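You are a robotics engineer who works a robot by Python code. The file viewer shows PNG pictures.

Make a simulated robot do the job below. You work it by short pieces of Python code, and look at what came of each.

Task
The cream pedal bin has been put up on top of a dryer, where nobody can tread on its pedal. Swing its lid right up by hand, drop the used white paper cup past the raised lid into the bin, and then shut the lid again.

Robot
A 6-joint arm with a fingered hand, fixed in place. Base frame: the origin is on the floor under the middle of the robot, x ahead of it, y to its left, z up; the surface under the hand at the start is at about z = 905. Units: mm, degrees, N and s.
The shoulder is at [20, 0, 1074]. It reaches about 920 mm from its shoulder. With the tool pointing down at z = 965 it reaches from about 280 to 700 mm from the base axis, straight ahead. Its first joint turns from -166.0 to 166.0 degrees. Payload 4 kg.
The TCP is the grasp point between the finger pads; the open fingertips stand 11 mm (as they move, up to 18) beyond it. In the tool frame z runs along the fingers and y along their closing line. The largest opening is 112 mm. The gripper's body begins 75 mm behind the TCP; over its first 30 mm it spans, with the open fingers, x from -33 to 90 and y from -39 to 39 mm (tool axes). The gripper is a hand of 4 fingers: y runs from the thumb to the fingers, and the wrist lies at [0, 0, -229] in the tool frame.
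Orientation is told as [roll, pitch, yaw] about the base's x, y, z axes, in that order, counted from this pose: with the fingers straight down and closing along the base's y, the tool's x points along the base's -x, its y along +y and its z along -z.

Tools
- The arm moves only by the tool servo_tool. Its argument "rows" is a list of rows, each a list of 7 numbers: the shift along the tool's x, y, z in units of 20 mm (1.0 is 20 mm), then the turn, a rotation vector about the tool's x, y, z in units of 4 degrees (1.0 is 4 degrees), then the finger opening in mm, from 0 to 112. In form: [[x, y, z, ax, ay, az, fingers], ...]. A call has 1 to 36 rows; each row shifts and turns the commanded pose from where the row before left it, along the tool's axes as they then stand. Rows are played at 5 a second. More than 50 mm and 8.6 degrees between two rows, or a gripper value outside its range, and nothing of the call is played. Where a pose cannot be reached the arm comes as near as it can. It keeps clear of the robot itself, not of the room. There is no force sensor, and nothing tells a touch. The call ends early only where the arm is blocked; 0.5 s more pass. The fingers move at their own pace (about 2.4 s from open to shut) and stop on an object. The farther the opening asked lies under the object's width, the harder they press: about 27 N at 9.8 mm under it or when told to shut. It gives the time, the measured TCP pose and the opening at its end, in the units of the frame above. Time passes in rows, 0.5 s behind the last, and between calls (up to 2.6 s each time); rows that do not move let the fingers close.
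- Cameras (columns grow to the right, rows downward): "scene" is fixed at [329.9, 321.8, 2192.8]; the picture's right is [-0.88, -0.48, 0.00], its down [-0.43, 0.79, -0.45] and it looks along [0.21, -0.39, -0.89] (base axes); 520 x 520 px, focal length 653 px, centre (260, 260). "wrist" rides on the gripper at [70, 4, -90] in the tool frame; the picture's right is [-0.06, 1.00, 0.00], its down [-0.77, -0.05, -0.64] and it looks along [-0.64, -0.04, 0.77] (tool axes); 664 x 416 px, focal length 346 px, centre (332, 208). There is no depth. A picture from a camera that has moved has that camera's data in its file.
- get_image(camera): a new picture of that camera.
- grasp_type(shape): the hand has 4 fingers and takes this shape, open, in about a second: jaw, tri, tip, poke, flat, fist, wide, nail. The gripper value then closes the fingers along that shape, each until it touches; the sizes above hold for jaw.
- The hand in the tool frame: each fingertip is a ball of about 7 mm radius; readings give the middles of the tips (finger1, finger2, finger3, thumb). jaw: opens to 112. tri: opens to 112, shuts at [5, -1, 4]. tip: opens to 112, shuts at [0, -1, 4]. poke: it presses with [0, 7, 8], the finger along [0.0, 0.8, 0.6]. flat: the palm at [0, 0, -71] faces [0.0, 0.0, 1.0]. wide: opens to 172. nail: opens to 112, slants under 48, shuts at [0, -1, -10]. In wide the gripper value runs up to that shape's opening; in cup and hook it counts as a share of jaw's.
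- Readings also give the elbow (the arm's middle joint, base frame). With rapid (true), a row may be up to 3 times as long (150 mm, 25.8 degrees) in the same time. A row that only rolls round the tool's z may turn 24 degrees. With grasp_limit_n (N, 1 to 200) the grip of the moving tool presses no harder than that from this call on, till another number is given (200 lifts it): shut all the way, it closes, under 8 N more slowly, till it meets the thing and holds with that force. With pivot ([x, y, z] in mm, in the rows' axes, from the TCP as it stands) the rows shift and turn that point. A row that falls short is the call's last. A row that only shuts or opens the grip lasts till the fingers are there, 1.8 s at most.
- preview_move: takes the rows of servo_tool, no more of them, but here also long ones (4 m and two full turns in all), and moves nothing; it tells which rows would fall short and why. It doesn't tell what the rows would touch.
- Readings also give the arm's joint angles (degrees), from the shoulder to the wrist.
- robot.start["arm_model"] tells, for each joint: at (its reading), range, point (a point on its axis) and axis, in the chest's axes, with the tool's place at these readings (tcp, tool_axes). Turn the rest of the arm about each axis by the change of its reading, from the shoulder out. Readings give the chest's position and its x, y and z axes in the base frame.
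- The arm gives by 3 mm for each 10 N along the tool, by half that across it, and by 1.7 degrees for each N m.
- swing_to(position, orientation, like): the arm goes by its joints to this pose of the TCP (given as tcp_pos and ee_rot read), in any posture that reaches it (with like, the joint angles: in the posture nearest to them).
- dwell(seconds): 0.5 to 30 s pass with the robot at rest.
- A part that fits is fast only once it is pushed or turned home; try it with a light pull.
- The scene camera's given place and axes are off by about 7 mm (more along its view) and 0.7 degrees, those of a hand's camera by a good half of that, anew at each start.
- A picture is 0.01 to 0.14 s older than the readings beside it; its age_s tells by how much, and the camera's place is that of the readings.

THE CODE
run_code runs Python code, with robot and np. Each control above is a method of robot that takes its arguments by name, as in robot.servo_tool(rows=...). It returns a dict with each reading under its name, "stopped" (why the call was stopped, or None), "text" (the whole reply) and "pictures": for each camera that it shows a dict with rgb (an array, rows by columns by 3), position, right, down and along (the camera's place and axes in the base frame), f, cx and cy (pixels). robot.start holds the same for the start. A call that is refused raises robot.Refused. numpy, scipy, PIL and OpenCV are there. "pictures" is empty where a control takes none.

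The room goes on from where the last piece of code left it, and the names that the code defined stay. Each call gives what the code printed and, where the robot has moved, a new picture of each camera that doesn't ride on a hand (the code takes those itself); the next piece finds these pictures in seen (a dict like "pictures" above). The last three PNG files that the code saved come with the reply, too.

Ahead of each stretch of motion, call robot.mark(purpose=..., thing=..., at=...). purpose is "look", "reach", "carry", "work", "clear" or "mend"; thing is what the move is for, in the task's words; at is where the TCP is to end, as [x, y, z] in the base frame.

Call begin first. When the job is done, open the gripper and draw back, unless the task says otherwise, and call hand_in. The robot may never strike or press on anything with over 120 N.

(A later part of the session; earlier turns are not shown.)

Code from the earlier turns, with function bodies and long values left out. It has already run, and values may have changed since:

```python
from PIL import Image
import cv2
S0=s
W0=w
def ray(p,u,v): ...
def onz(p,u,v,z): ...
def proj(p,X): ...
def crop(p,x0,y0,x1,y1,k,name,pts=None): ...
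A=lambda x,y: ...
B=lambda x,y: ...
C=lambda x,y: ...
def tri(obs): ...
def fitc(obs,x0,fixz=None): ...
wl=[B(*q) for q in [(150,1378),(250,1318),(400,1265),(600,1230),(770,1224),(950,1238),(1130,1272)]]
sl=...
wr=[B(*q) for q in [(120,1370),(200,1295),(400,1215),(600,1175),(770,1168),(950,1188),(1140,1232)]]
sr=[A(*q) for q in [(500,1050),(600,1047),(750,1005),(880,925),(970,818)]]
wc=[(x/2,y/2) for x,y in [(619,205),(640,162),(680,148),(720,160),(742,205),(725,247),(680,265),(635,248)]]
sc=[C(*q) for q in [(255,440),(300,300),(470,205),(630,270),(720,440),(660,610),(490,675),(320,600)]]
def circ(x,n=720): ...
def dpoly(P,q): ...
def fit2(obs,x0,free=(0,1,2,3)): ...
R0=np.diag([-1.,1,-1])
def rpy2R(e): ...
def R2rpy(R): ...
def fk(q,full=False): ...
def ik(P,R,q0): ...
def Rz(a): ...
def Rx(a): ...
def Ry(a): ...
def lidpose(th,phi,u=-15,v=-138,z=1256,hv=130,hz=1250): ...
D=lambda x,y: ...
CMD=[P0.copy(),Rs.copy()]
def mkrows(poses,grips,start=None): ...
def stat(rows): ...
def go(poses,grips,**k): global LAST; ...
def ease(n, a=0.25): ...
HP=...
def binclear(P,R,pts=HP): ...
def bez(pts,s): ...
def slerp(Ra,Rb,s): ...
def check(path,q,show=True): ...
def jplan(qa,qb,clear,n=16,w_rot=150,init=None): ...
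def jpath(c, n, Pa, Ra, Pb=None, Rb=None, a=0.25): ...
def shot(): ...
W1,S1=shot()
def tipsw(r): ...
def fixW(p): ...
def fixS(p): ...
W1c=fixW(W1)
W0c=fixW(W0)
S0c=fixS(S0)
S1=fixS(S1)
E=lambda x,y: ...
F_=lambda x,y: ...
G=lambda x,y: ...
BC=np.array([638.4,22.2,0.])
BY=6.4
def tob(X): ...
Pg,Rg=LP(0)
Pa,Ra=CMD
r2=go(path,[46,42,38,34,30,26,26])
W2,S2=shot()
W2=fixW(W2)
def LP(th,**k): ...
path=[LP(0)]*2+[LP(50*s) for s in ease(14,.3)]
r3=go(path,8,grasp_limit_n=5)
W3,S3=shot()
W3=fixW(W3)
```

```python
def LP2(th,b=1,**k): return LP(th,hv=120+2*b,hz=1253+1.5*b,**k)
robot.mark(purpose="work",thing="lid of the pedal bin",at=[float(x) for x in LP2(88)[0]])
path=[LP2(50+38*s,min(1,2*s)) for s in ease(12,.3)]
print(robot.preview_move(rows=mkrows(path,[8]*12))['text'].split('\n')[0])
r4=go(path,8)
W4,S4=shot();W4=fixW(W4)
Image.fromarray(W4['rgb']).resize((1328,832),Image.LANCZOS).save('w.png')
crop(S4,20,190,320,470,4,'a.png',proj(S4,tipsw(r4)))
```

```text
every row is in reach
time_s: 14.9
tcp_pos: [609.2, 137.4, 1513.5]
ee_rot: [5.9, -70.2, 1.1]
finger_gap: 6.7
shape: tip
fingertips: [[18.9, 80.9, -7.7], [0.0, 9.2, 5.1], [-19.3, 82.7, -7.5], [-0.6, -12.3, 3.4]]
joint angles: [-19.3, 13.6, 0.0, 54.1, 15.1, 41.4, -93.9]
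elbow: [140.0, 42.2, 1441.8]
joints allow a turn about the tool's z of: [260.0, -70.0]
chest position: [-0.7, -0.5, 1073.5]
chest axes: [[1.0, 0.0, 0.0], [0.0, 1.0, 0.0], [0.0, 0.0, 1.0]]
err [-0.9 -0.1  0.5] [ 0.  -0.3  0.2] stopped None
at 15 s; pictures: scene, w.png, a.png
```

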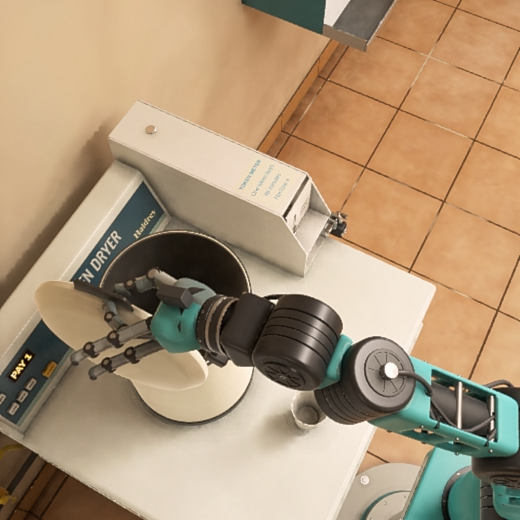

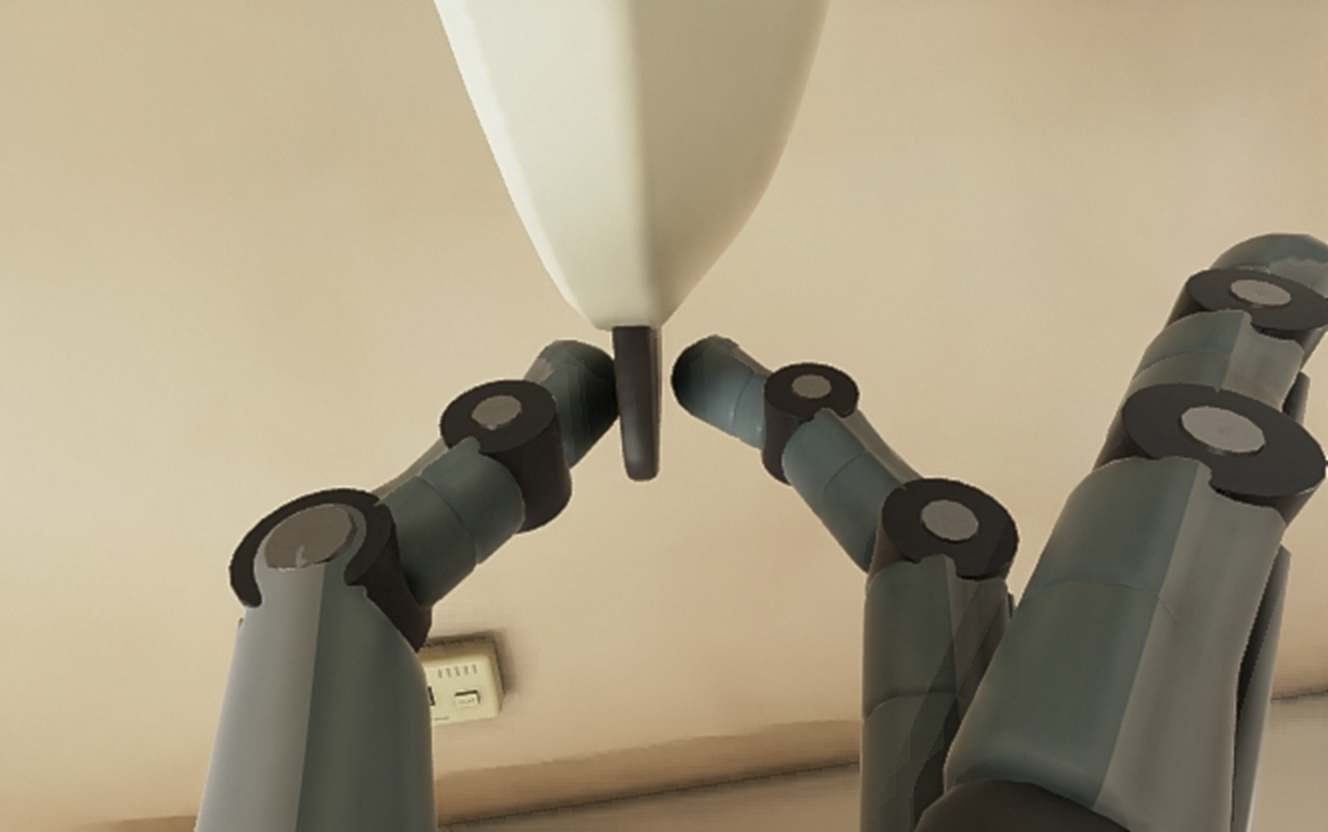

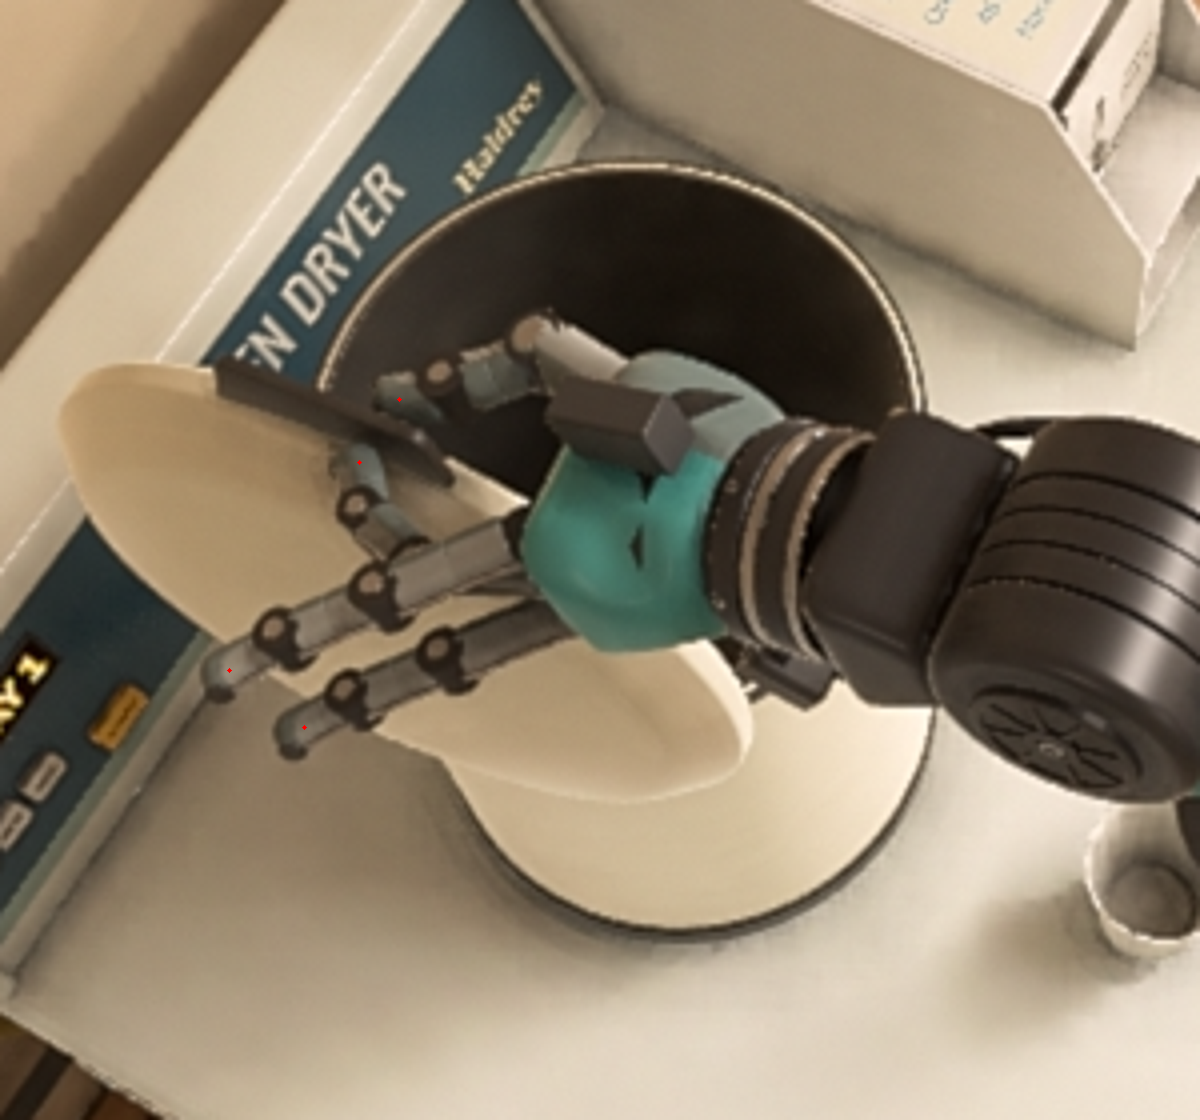

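```python
robot.mark(purpose="work",thing="lid of the pedal bin",at=[float(x) for x in LP2(94)[0]])
path=[LP2(88+6*s) for s in ease(4,.4)]
r5=go(path,8)
W5,S5=shot();W5=fixW(W5)
Image.fromarray(W5['rgb']).resize((1328,832),Image.LANCZOS).save('w.png')
crop(S5,0,190,320,470,4,'a.png',proj(S5,tipsw(r5)))
```

```text
time_s: 16.1
tcp_pos: [604.7, 164.5, 1511.2]
ee_rot: [-11.9, -69.8, 17.7]
finger_gap: 5.6
shape: tip
fingertips: [[18.9, 80.9, -7.7], [0.0, 9.2, 5.1], [-19.3, 82.7, -7.5], [0.2, -11.9, 3.8]]
joint angles: [-26.6, 16.2, 0.0, 49.9, 27.7, 41.5, -105.9]
elbow: [146.9, 67.0, 1437.1]
joints allow a turn about the tool's z of: [270.0, -60.0]
chest position: [-0.7, -0.5, 1073.5]
chest axes: [[1.0, 0.0, 0.0], [0.0, 1.0, 0.0], [0.0, 0.0, 1.0]]
err [-2.4  0.1 -0.8] [-0.1 -0.2  0.1] stopped None
at 16 s; pictures: scene, w.png, a.png
```

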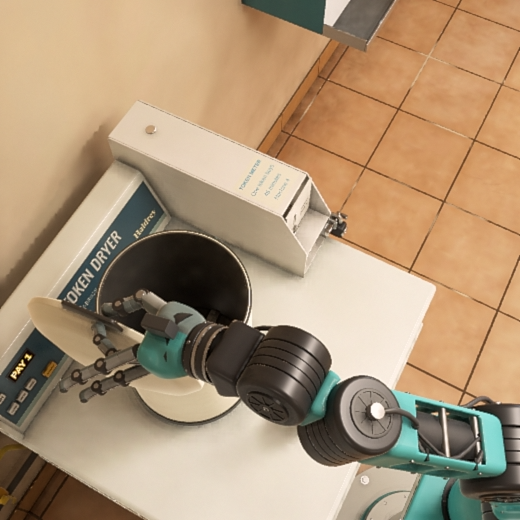

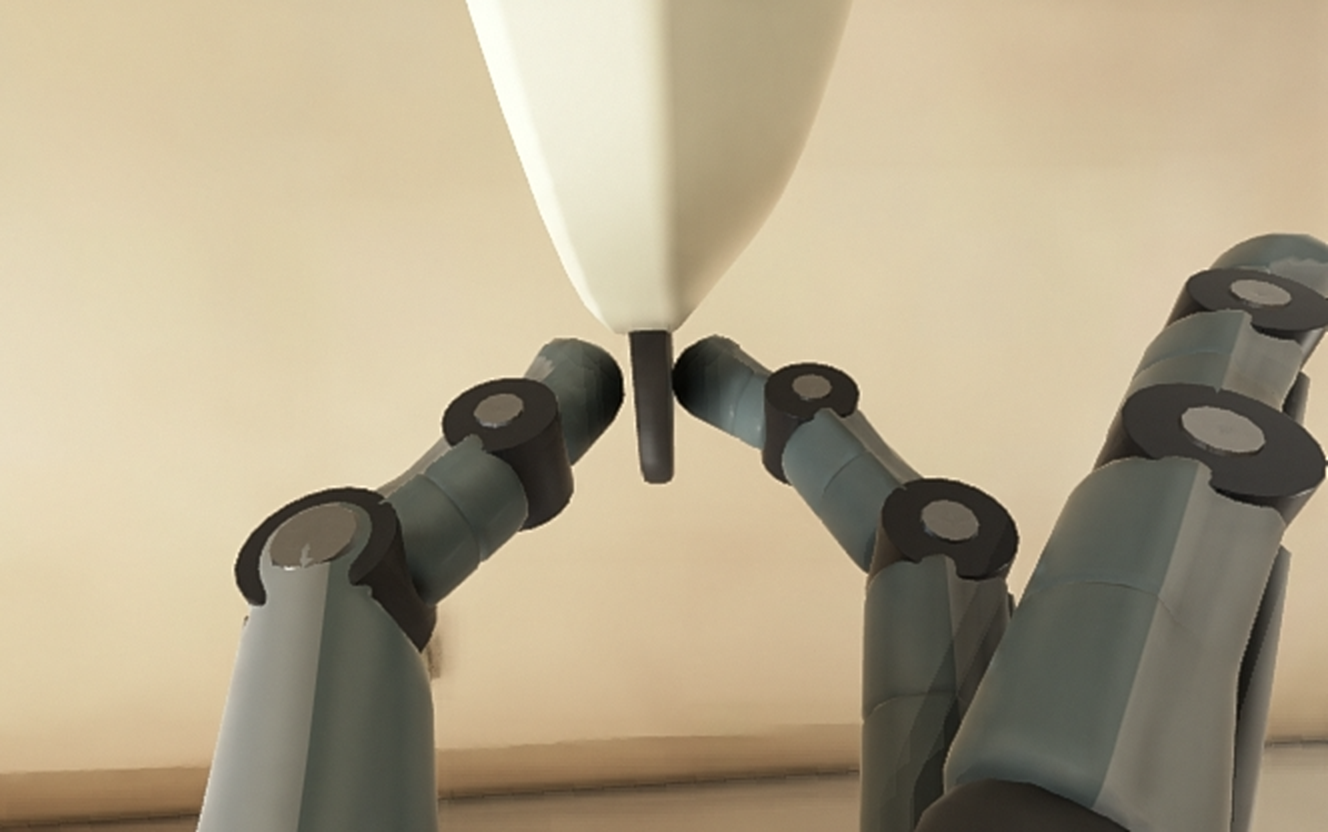

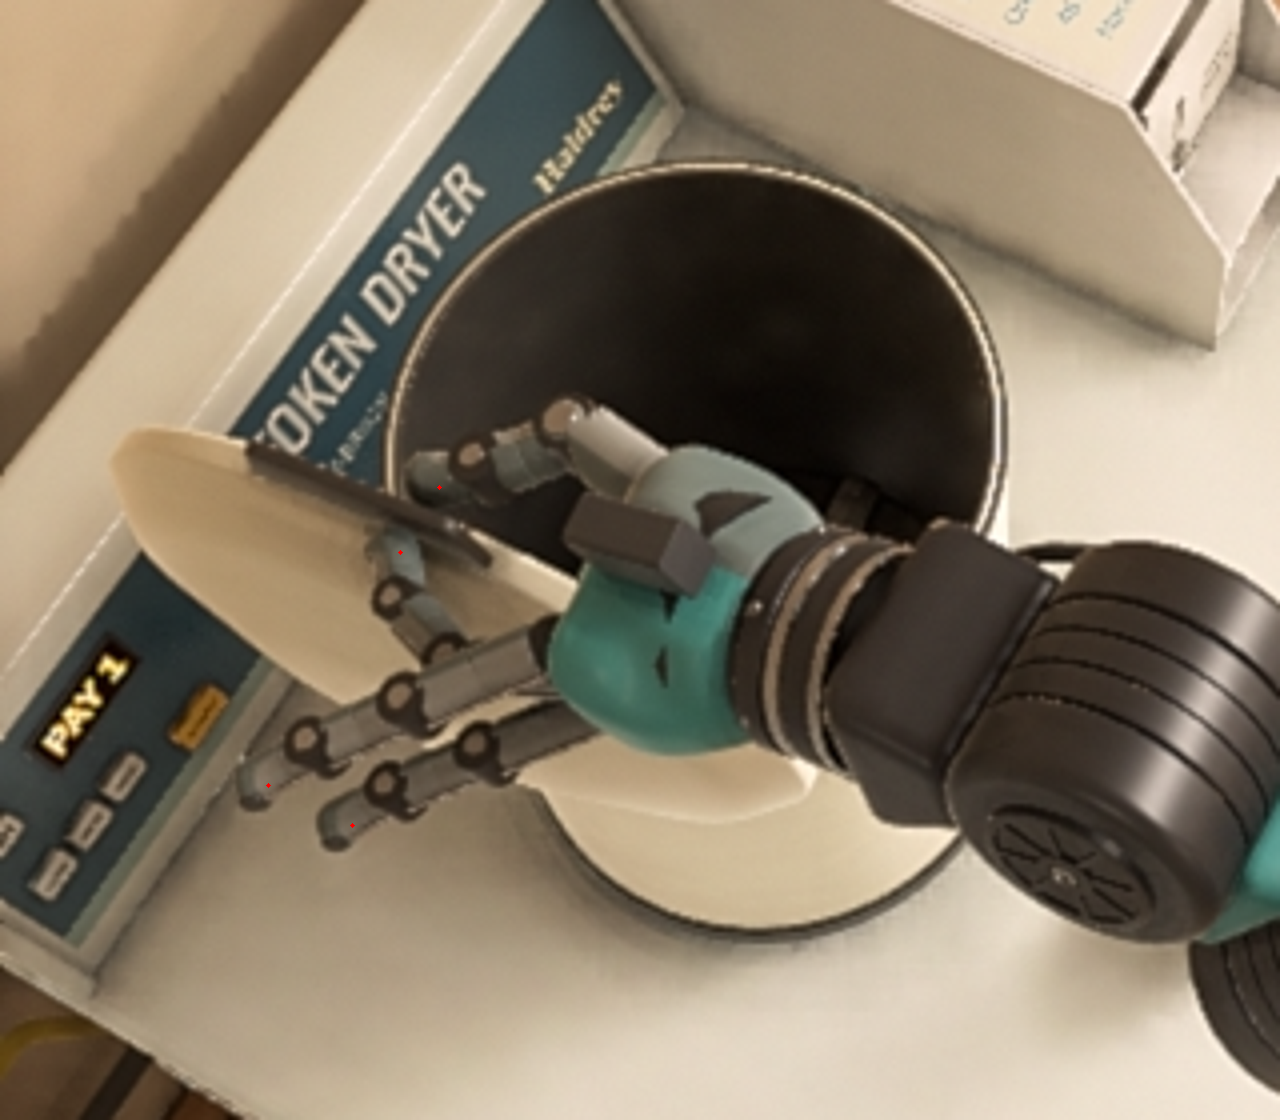

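```python
robot.mark(purpose="work",thing="lid of the pedal bin",at=[float(x) for x in LP2(100)[0]])
ss=ease(7,.3)
path=[LP2(94+6*s) for s in ss];gr=[16,25,34,43,52,58,62]
print(robot.preview_move(rows=mkrows(path,gr))['text'].split('\n')[0])
r6=go(path,gr)
W6,S6=shot();W6=fixW(W6)
Image.fromarray(W6['rgb']).resize((1328,832),Image.LANCZOS).save('w.png')
crop(S6,0,190,320,470,4,'a.png',proj(S6,tipsw(r6)))
```

```text
every row is in reach
time_s: 18.0
tcp_pos: [602.0, 191.1, 1508.1]
ee_rot: [-27.6, -67.7, 32.4]
finger_gap: 48.5
shape: tip
fingertips: [[18.9, 80.9, -7.7], [-0.3, 29.6, 4.5], [-19.1, 83.7, -7.6], [-0.2, -34.4, 1.9]]
joint angles: [-33.0, 19.8, 0.0, 44.1, 38.9, 41.3, -117.8]
elbow: [161.3, 91.0, 1427.7]
joints allow a turn about the tool's z of: [290.0, -50.0]
chest position: [-0.7, -0.5, 1073.5]
chest axes: [[1.0, 0.0, 0.0], [0.0, 1.0, 0.0], [0.0, 0.0, 1.0]]
err [-2.1  0.1 -0.1] [-0.1 -0.   0.2] stopped None
at 18 s; pictures: scene, w.png, a.png
```

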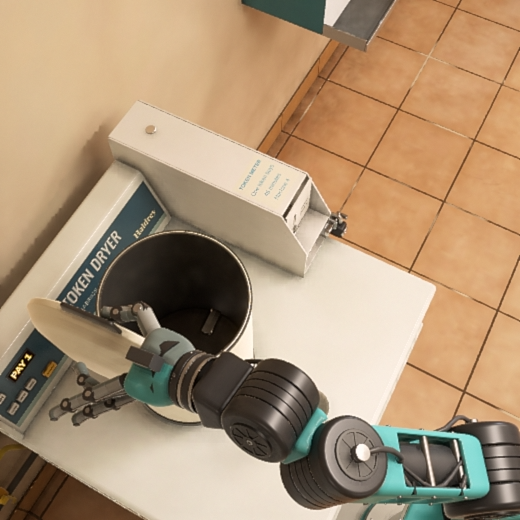

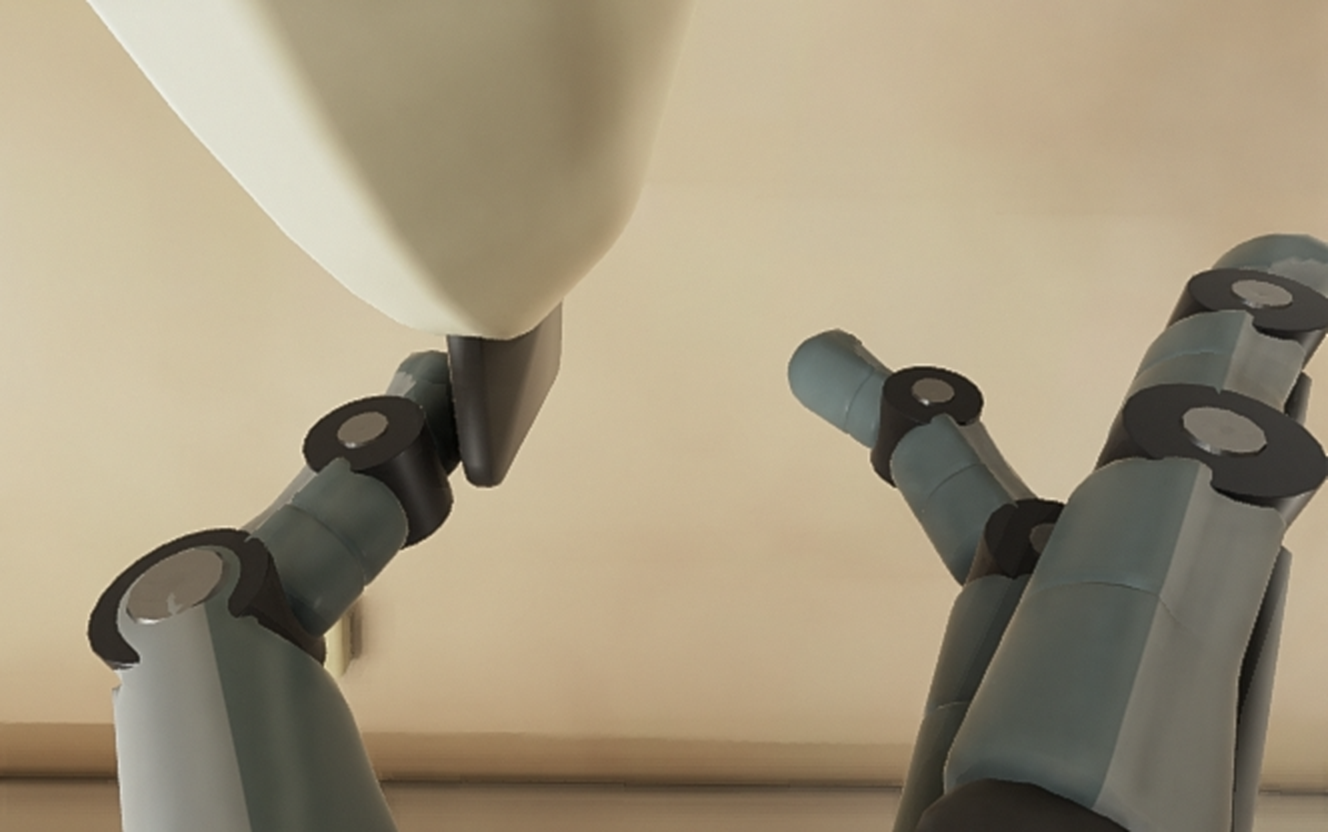

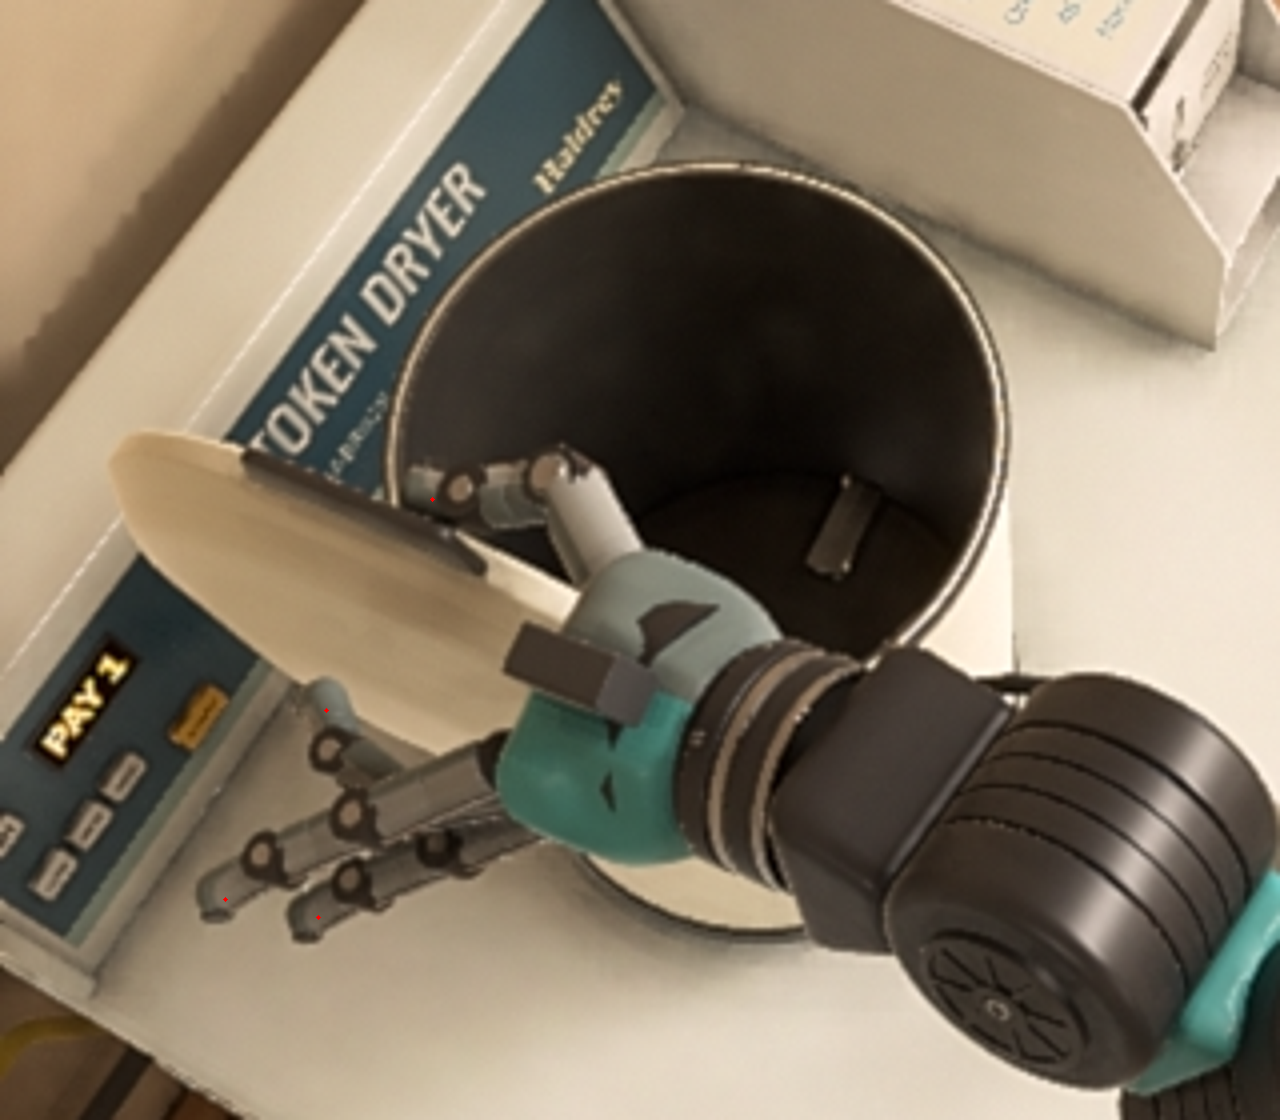

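```python
g=robot.get_image(camera='wrist');print(g['text'])
W7,S7=shot();W7=fixW(W7)
Image.fromarray(W7['rgb']).resize((1328,832),Image.LANCZOS).save('w.png')
def sub(p,x0,y0,x1,y1,k): return np.array(Image.fromarray(p['rgb']).crop((x0,y0,x1,y1)).resize(((x1-x0)*k,(y1-y0)*k),Image.BICUBIC))
Image.fromarray(np.vstack([sub(p,15,220,265,340,4) for p in (S5,S6,S7)])).save('a.png')
def shift(a,b,box):
    x0,y0,x1,y1=box;ga=cv2.cvtColor(a['rgb'],cv2.COLOR_RGB2GRAY).astype(np.float32)[y0:y1,x0:x1];gb=cv2.cvtColor(b['rgb'],cv2.COLOR_RGB2GRAY).astype(np.float32)[y0:y1,x0:x1]
    M=np.eye(2,3,dtype=np.float32);_,M=cv2.findTransformECC(ga,gb,M,cv2.MOTION_TRANSLATION);return np.round(M[:,2].astype(float),2).tolist()
for p in (S5,S6,S7): print(shift(S4,p,(170,225,260,290)),shift(S0,p,(160,412,185,432)))
```

```text
taken
[-0.04, 0.13] [-0.71, -0.4]
[0.43, 0.45] [-0.78, -0.29]
[0.43, 0.43] [-0.63, -0.26]
at 18 s; pictures: w.png, a.png
```

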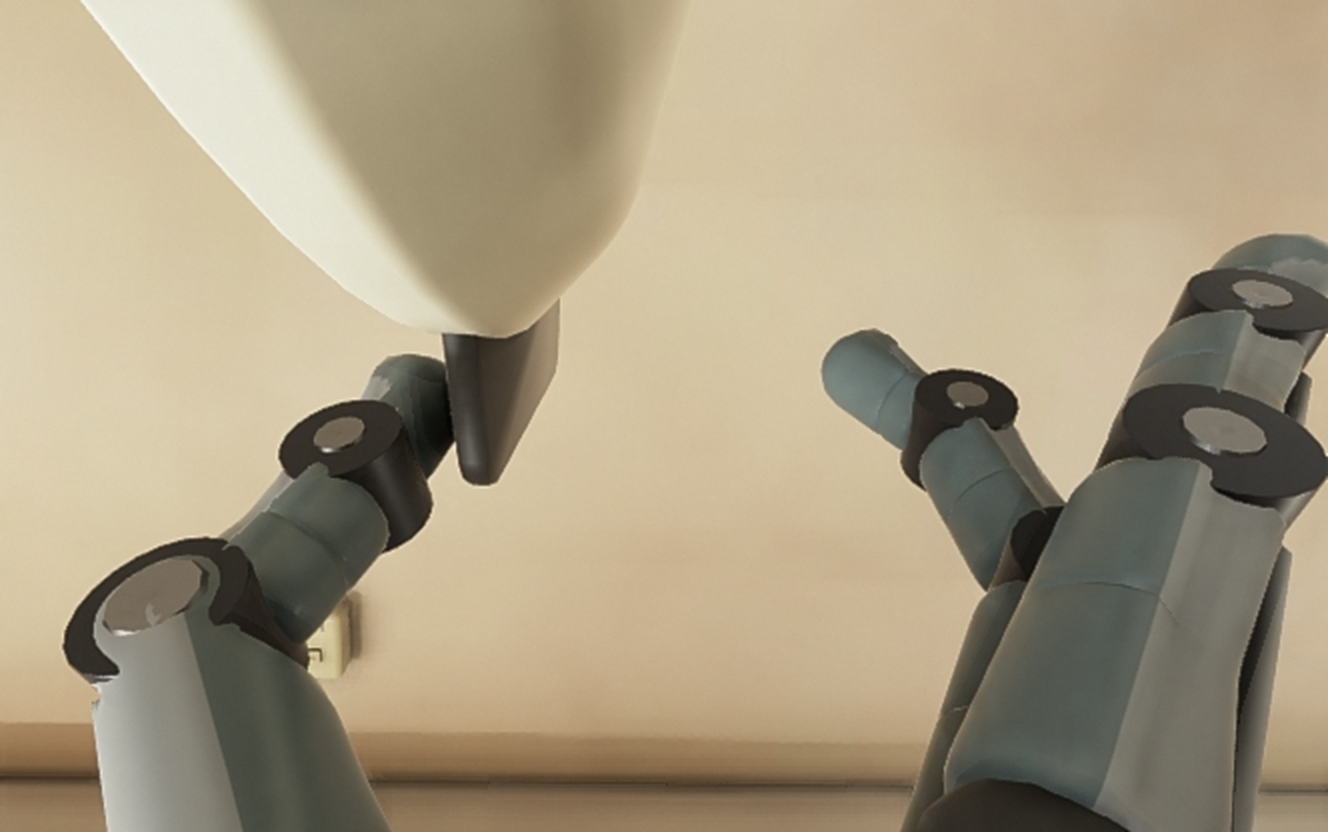

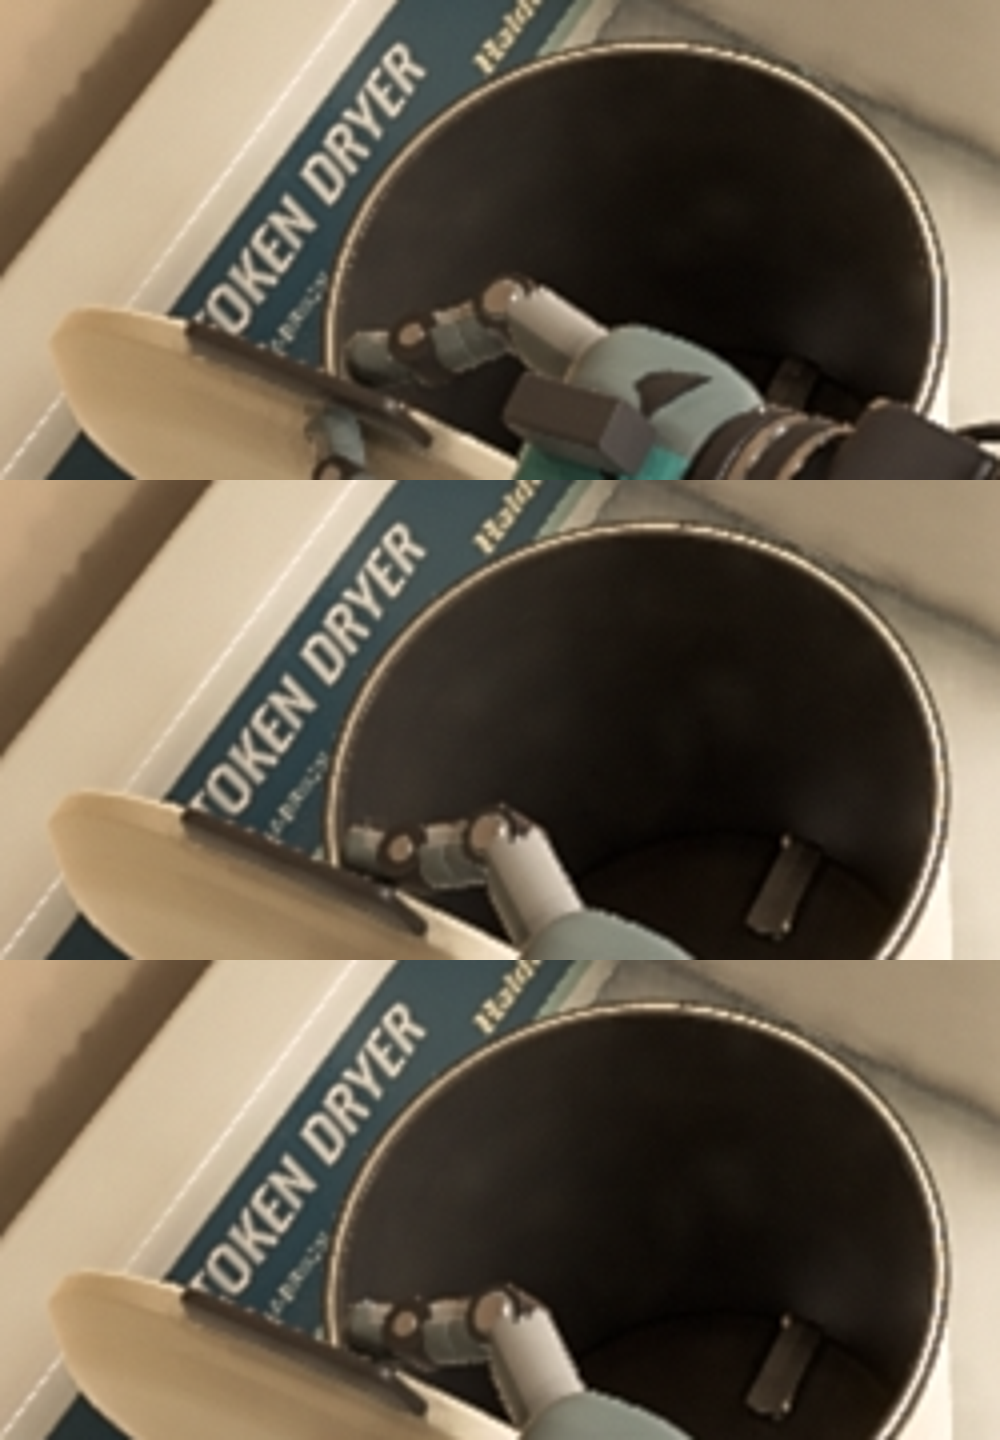

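```python
def lidclear(P,R,pts=HP,th=95):
    X=(P+pts@R.T-BC)@Rz(BY)-np.array([0,122,1254.5]);X=X@Rx(-th)  # lid frame, from hinge
    dr=np.hypot(X[:,0],X[:,1]+122)-125;dz=np.maximum(-5-X[:,2],X[:,2]-45)
    return np.min(np.where((dr>0)&(dz>0),np.hypot(dr,dz),np.maximum(dr,dz)))
def pitchR(a,yaw=0): return Rz(yaw)@Ry(-a)@R0
CUP=np.array([387.,6.,975.])
Rc=pitchR(35);print(Rc[:,2]*10)
Pc=CUP-4*Rc[:,2]+np.array([0,1.5,0])
qc,e=ik(Pc,Rc,[0,10,0,140,0,0,-90]);print(qc,e)
qd,e=ik(np.array([630,12,1310.]),Rc,[0,10,0,70,0,50,-90]);print(qd,e)
Pa,Ra=CMD
Pcp=Pc-75*Rc[:,2]
print(ik(Pcp,Rc,qc))
ctrl=[Pa,Pa-150*Ra[:,2]-35*Ra[:,1],[400,60,1380],Pcp-np.array([5,0,-130]),Pcp]
def cpath(ctrl,Ra,Rb,n,a=.25,r0=0.,r1=1.):
    ss=np.linspace(0,1,301);X=np.array([bez(ctrl,s) for s in ss]);L=np.r_[0,np.cumsum(np.linalg.norm(np.diff(X,axis=0),axis=1))]
    out=[]
    for e in ease(n,a):
        t=np.clip((e-r0)/(r1-r0),0,1);t=t*t*(3-2*t)
        out.append((bez(ctrl,np.interp(e*L[-1],L,ss)),slerp(Ra,Rb,t)))
    return out
path=cpath(ctrl,Ra,Rc,22,r0=.05)
q=np.array(r6['joint angles'])
for p,r in path:
    q,e=ik(p,r,q);print(p,q,round(e,1),round(binclear(p,r)),round(lidclear(p,r)))
gr=list(np.minimum(100,62+4*np.arange(1,23.)))
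rows=mkrows(path,gr);print(stat(rows));print(robot.preview_move(rows=rows)['text'])
```

```text
[ 5.7  0.  -8.2]
[ -2.4  11.9   0.  147.    1.4 -11.2 -87.7] 22.766695846235404
[ -1.9  23.1   0.   58.4   2.4  63.5 -90.6] 1.1995049070888844e-13
(array([ -2.9,  -4.7,   0. , 147. ,   1.6,   5.9, -87.7]), np.float64(27.739754423577075))
[ 600.9  190.1 1509.5] [ -33.2   20.2    0.    42.9   39.8   41.9 -118.5] 0.0 167 8
[ 591.4  187.  1512.8] [ -33.6   18.5    0.    45.1   40.    41.5 -118.4] 0.0 172 12
[ 575.4  181.3 1516.4] [ -34.2   15.3    0.    49.3   40.2   40.4 -117.7] 0.0 179 18
[ 552.8  171.9 1517.2] [ -35.    10.7    0.    55.9   40.1   38.8 -116.4] 0.0 185 26
[ 525.3  158.2 1510.6] [ -35.7    5.     0.    64.6   39.8   37.  -114.1] 0.0 190 33
[ 496.   140.9 1492.9] [ -36.1   -1.1    0.    74.8   39.    35.2 -111. ] 0.0 174 38
[ 471.4  124.2 1468.5] [ -35.9   -6.2    0.    83.8   37.8   34.1 -107.7] 0.0 153 46
[ 450.7  108.6 1440.1] [ -35.   -10.3    0.    91.7   36.1   33.6 -104.4] 0.0 132 50
[ 432.8   94.1 1409.3] [ -33.4  -13.7    0.    98.8   33.7   33.5 -101. ] 0.0 117 51
[ 417.1   80.6 1376.9] [-31.1 -16.4   0.  105.2  30.5  33.6 -97.7] 0.0 111 59
[ 403.1   68.1 1343.3] [-28.1 -18.6   0.  111.2  26.6  33.5 -94.6] 0.0 105 73
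[ 390.6   56.5 1308.7] [-24.4 -20.1   0.  116.8  22.1  33.1 -91.8] 0.0 96 90
[ 379.4   45.9 1273.5] [-20.3 -20.9   0.  122.1  17.4  31.9 -89.6] 0.0 103 111
[ 369.4   36.3 1237.6] [-16.1 -21.1   0.  127.3  12.9  30.  -88. ] 0.0 114 135
[ 360.6   27.7 1201.1] [-12.2 -20.5   0.  132.5   9.1  27.  -87.1] 0.0 125 162
[ 353.1   20.3 1164.1] [ -8.8 -19.    0.  137.5   6.1  22.8 -86.8] 0.0 135 190
[ 347.    14.3 1126.6] [ -6.1 -16.6   0.  142.6   3.9  17.1 -87. ] 0.0 143 217
[ 343.5   10.5 1095.5] [ -4.4 -13.6   0.  146.7   2.7  11.1 -87.2] 0.0 147 238
[ 341.8    8.5 1071.2] [ -3.5 -10.    0.  147.    2.    9.2 -87.5] 11.9 148 255
[ 341.4    7.7 1053.7] [ -3.1  -7.2   0.  147.    1.7   7.6 -87.7] 20.9 148 267
[ 341.6    7.5 1043.2] [ -3.   -5.3   0.  147.    1.7   6.4 -87.7] 26.1 148 274
[ 341.7    7.5 1039.7] [ -2.9  -4.7   0.  147.    1.6   5.9 -87.7] 27.7 148 276
(22, np.float64(38.5), np.float64(3.6))
would fall short: row 19, 20, 21 (row 19: joint 3 at its end (1 is at the shoulder); short by 26.0 mm and 0.0 degrees; no clear posture reaches the last pose from here; it does with the tool turned by [-9.0, 11.0, -6.0] degrees about the base axes)
fingertips at the last pose, as now bent (base frame): [[322.0, 89.0, 1035.0], [344.0, 43.0, 1036.0], [352.0, 90.0, 1057.0], [342.0, -32.0, 1039.0]]
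at 18 s; pictures: scene
```

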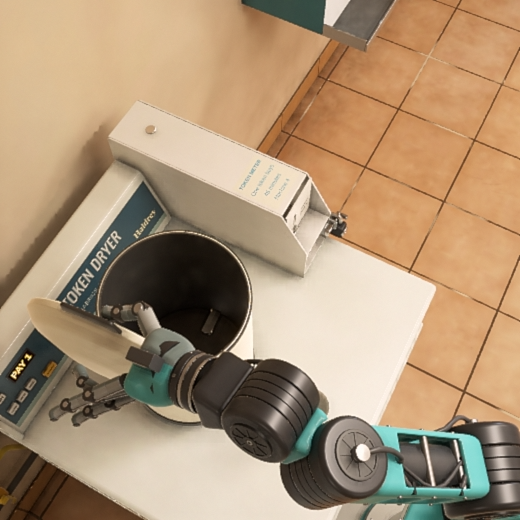

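```python
Rc=pitchR(20);Pc=CUP-4*Rc[:,2]+np.array([0,1.5,0])
Pcp=Pc+np.array([-12,0,75.])
print(ik(Pc,Rc,qc),ik(Pcp,Rc,qc))
ctrl=[Pa,Pa-150*Ra[:,2]-45*Ra[:,1],[410,60,1380],Pcp+np.array([-10,0,130]),Pcp]
path=cpath(ctrl,Ra,Rc,22,r0=.05)
q=np.array(r6['joint angles'])
for p,r in path:
    q,e=ik(p,r,q);print(p,q,round(e,1),round(binclear(p,r)),round(lidclear(p,r)))
gr=list(np.minimum(96,62+6*np.arange(1,23.)))
rows=mkrows(path,gr);print(stat(rows));print(robot.preview_move(rows=rows+mkrows([(Pc,Rc)],[96],start=path[-1]))['text'])
```

```text
(array([ -1.8,  12.1,   0. , 140.9,   0.6,   7. , -88.4]), np.float64(1.437263413094413e-13)) (array([ -1.9,   0.6,   0. , 135.8,   0.7,  23.6, -88.5]), np.float64(2.365401442428596e-13))
[ 601.1  189.9 1509.5] [ -33.1   20.2    0.    42.9   39.7   41.9 -118.5] 0.0 167 8
[ 592.2  186.4 1512.7] [ -33.4   18.5    0.    45.    39.8   41.5 -118.3] 0.0 172 12
[ 577.   180.  1516.5] [ -33.9   15.4    0.    49.1   39.8   40.6 -117.6] 0.0 178 18
[ 555.7  170.  1517.9] [ -34.4   11.1    0.    55.2   39.6   39.3 -116.4] 0.0 185 25
[ 529.5  155.8 1512.3] [ -34.9    5.8    0.    63.    39.4   38.2 -114.6] 0.0 189 32
[ 501.5  138.2 1495.8] [ -34.9    0.1    0.    71.9   38.7   37.6 -112.1] 0.0 176 37
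[ 478.3  121.4 1472.2] [ -34.2   -4.4    0.    79.8   37.4   37.9 -109.3] 0.0 155 42
[ 459.2  105.8 1444.5] [ -32.7   -8.     0.    86.5   35.5   39.  -106.4] 0.0 134 42
[ 443.    91.5 1414.3] [ -30.5  -10.6    0.    92.3   32.6   40.7 -103.4] 0.0 116 41
[ 429.2   78.3 1382.4] [ -27.4  -12.6    0.    97.5   28.8   42.5 -100.3] 0.0 107 47
[ 417.3   66.2 1349.4] [-23.6 -13.8   0.  102.2  24.   44.2 -97.3] 0.0 96 57
[ 406.9   54.9 1315.6] [-19.5 -14.3   0.  106.6  18.9  45.4 -94.4] 0.0 80 72
[ 397.9   44.7 1281. ] [-15.3 -14.2   0.  110.8  13.8  46.  -92.1] 0.0 82 92
[ 390.1   35.3 1245.9] [-11.6 -13.4   0.  114.8   9.5  45.6 -90.3] 0.0 92 115
[ 383.5   27.  1210.3] [ -8.3 -12.1   0.  118.8   6.1  44.2 -89.2] 0.0 101 138
[ 378.3   19.8 1174.3] [ -5.8 -10.1   0.  122.8   3.6  41.7 -88.6] 0.0 109 158
[ 374.5   14.  1137.8] [ -3.8  -7.6   0.  126.9   2.   37.9 -88.4] 0.0 115 180
[ 372.8   10.4 1107.7] [ -2.7  -5.1   0.  130.2   1.3  33.7 -88.5] 0.0 118 196
[ 372.4    8.5 1084.1] [ -2.2  -2.8   0.  132.7   0.9  29.7 -88.5] 0.0 118 207
[ 372.8    7.7 1067.2] [ -1.9  -1.    0.  134.5   0.7  26.4 -88.5] 0.0 117 215
[ 373.4    7.5 1057.1] [ -1.9   0.2   0.  135.5   0.7  24.3 -88.5] 0.0 116 220
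[ 373.6    7.5 1053.8] [ -1.9   0.6   0.  135.8   0.7  23.6 -88.5] 0.0 116 222
(22, np.float64(37.1), np.float64(4.9))
every row is in reach
fingertips at the last pose, as now bent (base frame): [[365.0, 89.0, 979.0], [387.0, 43.0, 974.0], [400.0, 90.0, 993.0], [385.0, -32.0, 978.0]]
at 18 s; pictures: scene
```

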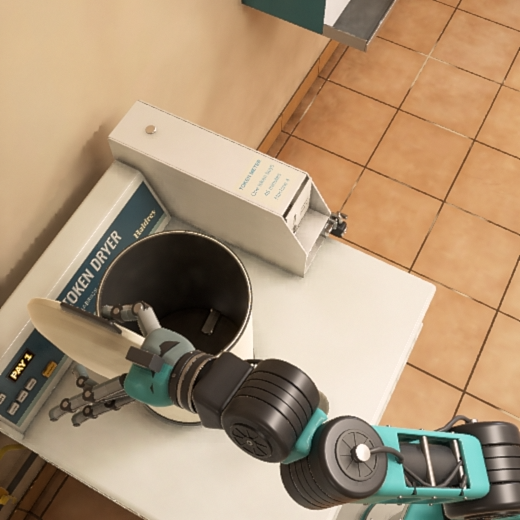

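```python
def tabclear(P,R,pts,th=95):
    X=(P+pts@R.T-BC)@Rz(BY)-np.array([0,122,1254.5]);X=X@Rx(-th)
    d=np.maximum(np.abs(X-np.array([0,-254.5,3.6]))-np.array([33,13,2.5]),0);return np.linalg.norm(d,axis=1)
cl=[]
for (p,r),g in zip(path[:8],[60,60,66,72,78,84,90,96]):
    pts=np.array([[0,g/2+5,4],[0,-g/2-9,3],[19,84,-8]])
    cl.append(np.r_[tabclear(p,r,pts)-7,lidclear(p,r,pts)-7]);print(cl[-1])
if np.min(cl)>0:
    robot.mark(purpose="reach",thing="used white paper cup",at=[float(x) for x in Pcp])
    r8=go(path,gr)
    W8,S8=shot();W8=fixW(W8)
    Image.fromarray(W8['rgb']).resize((1328,832),Image.LANCZOS).save('w.png')
```

```text
[48.1  6.6 95.8  9.3]
[45.3  9.4 93.3 11. ]
[43.8 18.5 91.  14.8]
[47.  39.  92.  20.5]
[ 61.1  68.3 100.1  27.3]
[ 83.9 101.8 117.6  33.1]
[109.7 132.8 140.   37.7]
[137.6 164.5 165.1  43.8]
time_s: 23.0
tcp_pos: [373.0, 7.1, 1054.5]
ee_rot: [0.1, -20.0, 0.3]
finger_gap: 94.4
shape: tip
fingertips: [[19.3, 83.3, -7.6], [0.0, 53.7, 3.9], [-19.2, 82.9, -8.0], [-0.4, -57.1, 3.1]]
joint angles: [-1.3, 0.5, 0.0, 136.1, 0.3, 23.3, -89.0]
elbow: [59.5, -1.1, 1460.2]
joints allow a turn about the tool's z of: [260.0, -80.0]
chest position: [-0.7, -0.5, 1073.5]
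chest axes: [[1.0, 0.0, 0.0], [0.0, 1.0, 0.0], [0.0, 0.0, 1.0]]
err [-0.6 -0.4  0.7] [0.1 0.  0.3] stopped None
at 23 s; pictures: scene, w.png
```

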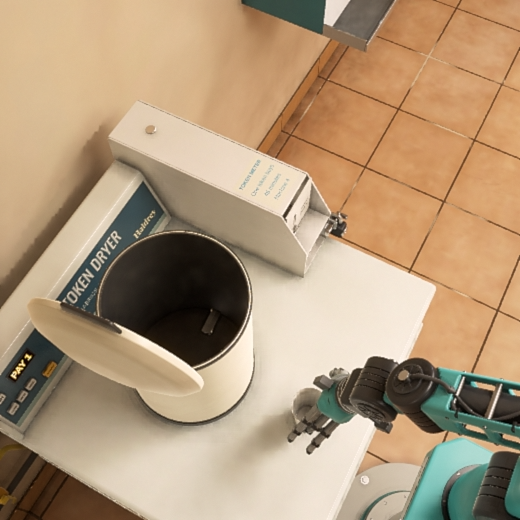

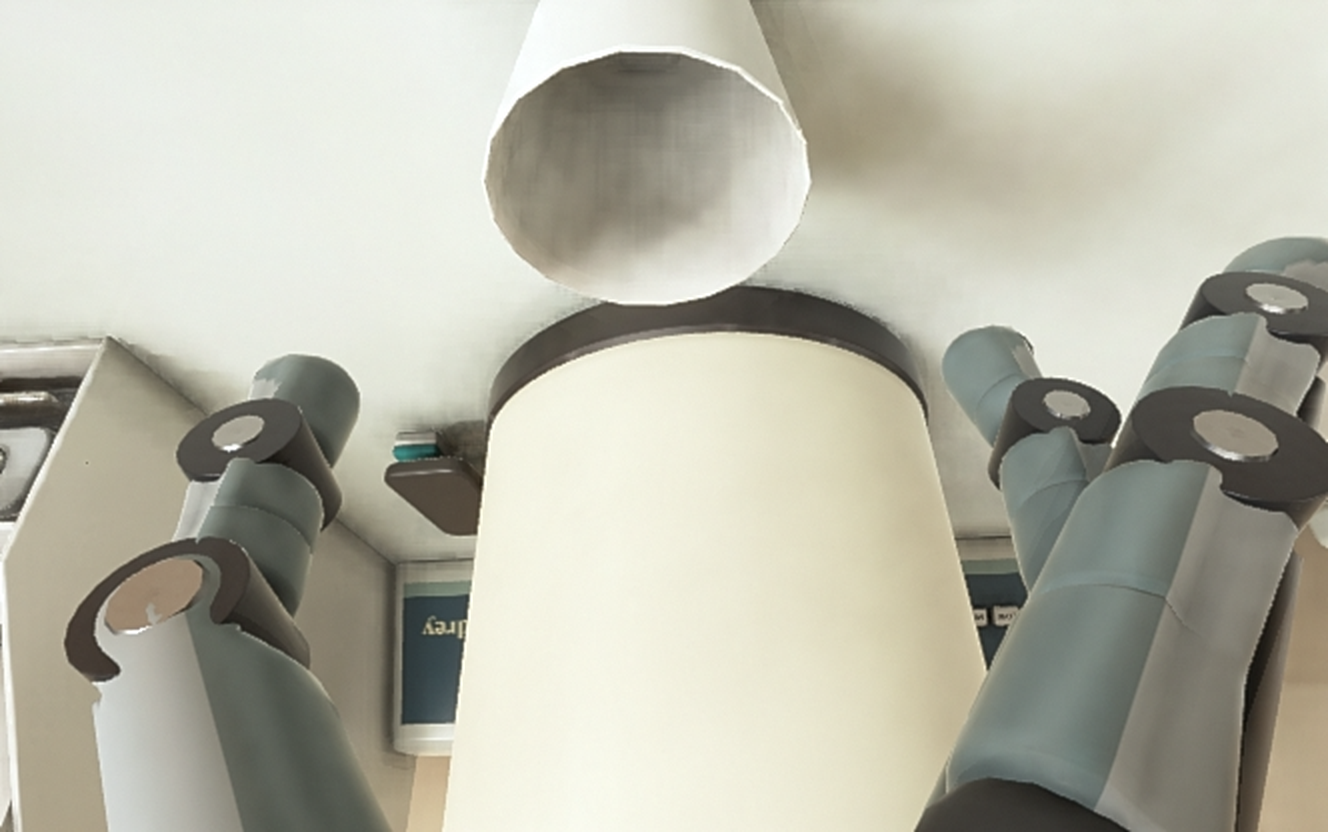

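```python
wc8=[(x/2,y/2) for x,y in [(484,180),(497,125),(555,72),(645,47),(738,66),(800,128),(811,180),(785,248),(700,298),(640,305),(560,285),(500,232)]]
print(fit2([(W8,wc8),(W0c,wc),(S0c,sc)],[387,6,35,1000]))
print(fit2([(W8,wc8),(S0c,sc)],[387,6,35,1000]))
print(fit2([(W8,wc8),(W0c,wc)],[387,6,35,1000]))
rim=[(x,y) for x,y in [(98,305),(106,270),(135,242),(180,230),(220,241),(246,267),(253,300),(246,330),(225,355)]]
print(fit2([(S8,rim)],[638,22,123,1252],(0,1,2)))
```

```text
(array([388. ,   7.6,  36.5, 993.9]), array([0.1, 0.4, 0.5, 0.6, 1.5, 0.4, 0. , 0.7, 0.1, 0. , 0.2, 0.2, 0.4, 1.3, 2.5, 1.9, 1. , 0.3, 0.4, 0.8, 1.3, 0.4, 1.4, 0.9, 0.7, 0. , 1.4, 1.7]))
(array([386.6,   7.8,  36.1, 995.4]), array([0.2, 0.2, 0.8, 0.2, 1. , 0.1, 0.3, 0.5, 0.1, 0. , 0.2, 0.2, 0.5, 0.4, 1.8, 0.8, 0.2, 0.6, 1.4, 1.1]))
(array([390.1,   7.6,  37.1, 991.5]), array([0.2, 0.6, 0.5, 0.4, 1.2, 0.1, 0.2, 0.7, 0.1, 0.2, 0.1, 0.1, 0.7, 1. , 1.9, 1.5, 1.4, 0.6, 0.7, 0. ]))
(array([ 637.8,   20.2,  122.6, 1252. ]), array([1. , 0.9, 0.3, 0.1, 0.3, 0.1, 0.6, 0.4, 0.3]))
at 23 s; pictures: none, as the robot has not moved
```

```python
CUP=np.array([388.,7.6,970.]);Pc=CUP-3.5*Rc[:,2]+np.array([.5,1.8,0])
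Pa,Ra=CMD
path=[(Pa+(Pc-Pa)*s,Rc) for s in ease(7,.35)]
robot.mark(purpose="reach",thing="used white paper cup",at=[float(x) for x in Pc])
r9=go(path+[path[-1]]*2,[96,96,96,96,92,88,82,50,50],grasp_limit_n=5)
W9,S9=shot();W9=fixW(W9)
Image.fromarray(W9['rgb']).resize((1328,832),Image.LANCZOS).save('w.png')
```

```text
time_s: 26.3
tcp_pos: [387.4, 9.1, 973.9]
ee_rot: [0.1, -20.0, 0.3]
finger_gap: 58.2
shape: tip
fingertips: [[18.4, 74.6, -2.6], [0.6, 33.5, 5.2], [-19.0, 72.9, -0.2], [-0.1, -38.9, 3.2]]
joint angles: [-1.8, 13.1, 0.0, 141.3, 0.5, 5.7, -88.5]
elbow: [144.1, 5.0, 1444.4]
joints allow a turn about the tool's z of: [260.0, -80.0]
chest position: [-0.7, -0.5, 1073.5]
chest axes: [[1.0, 0.0, 0.0], [0.0, 1.0, 0.0], [0.0, 0.0, 1.0]]
err [ 0.1 -0.3  0.6] [0.1 0.  0.3] stopped None
at 26 s; pictures: scene, w.png
```

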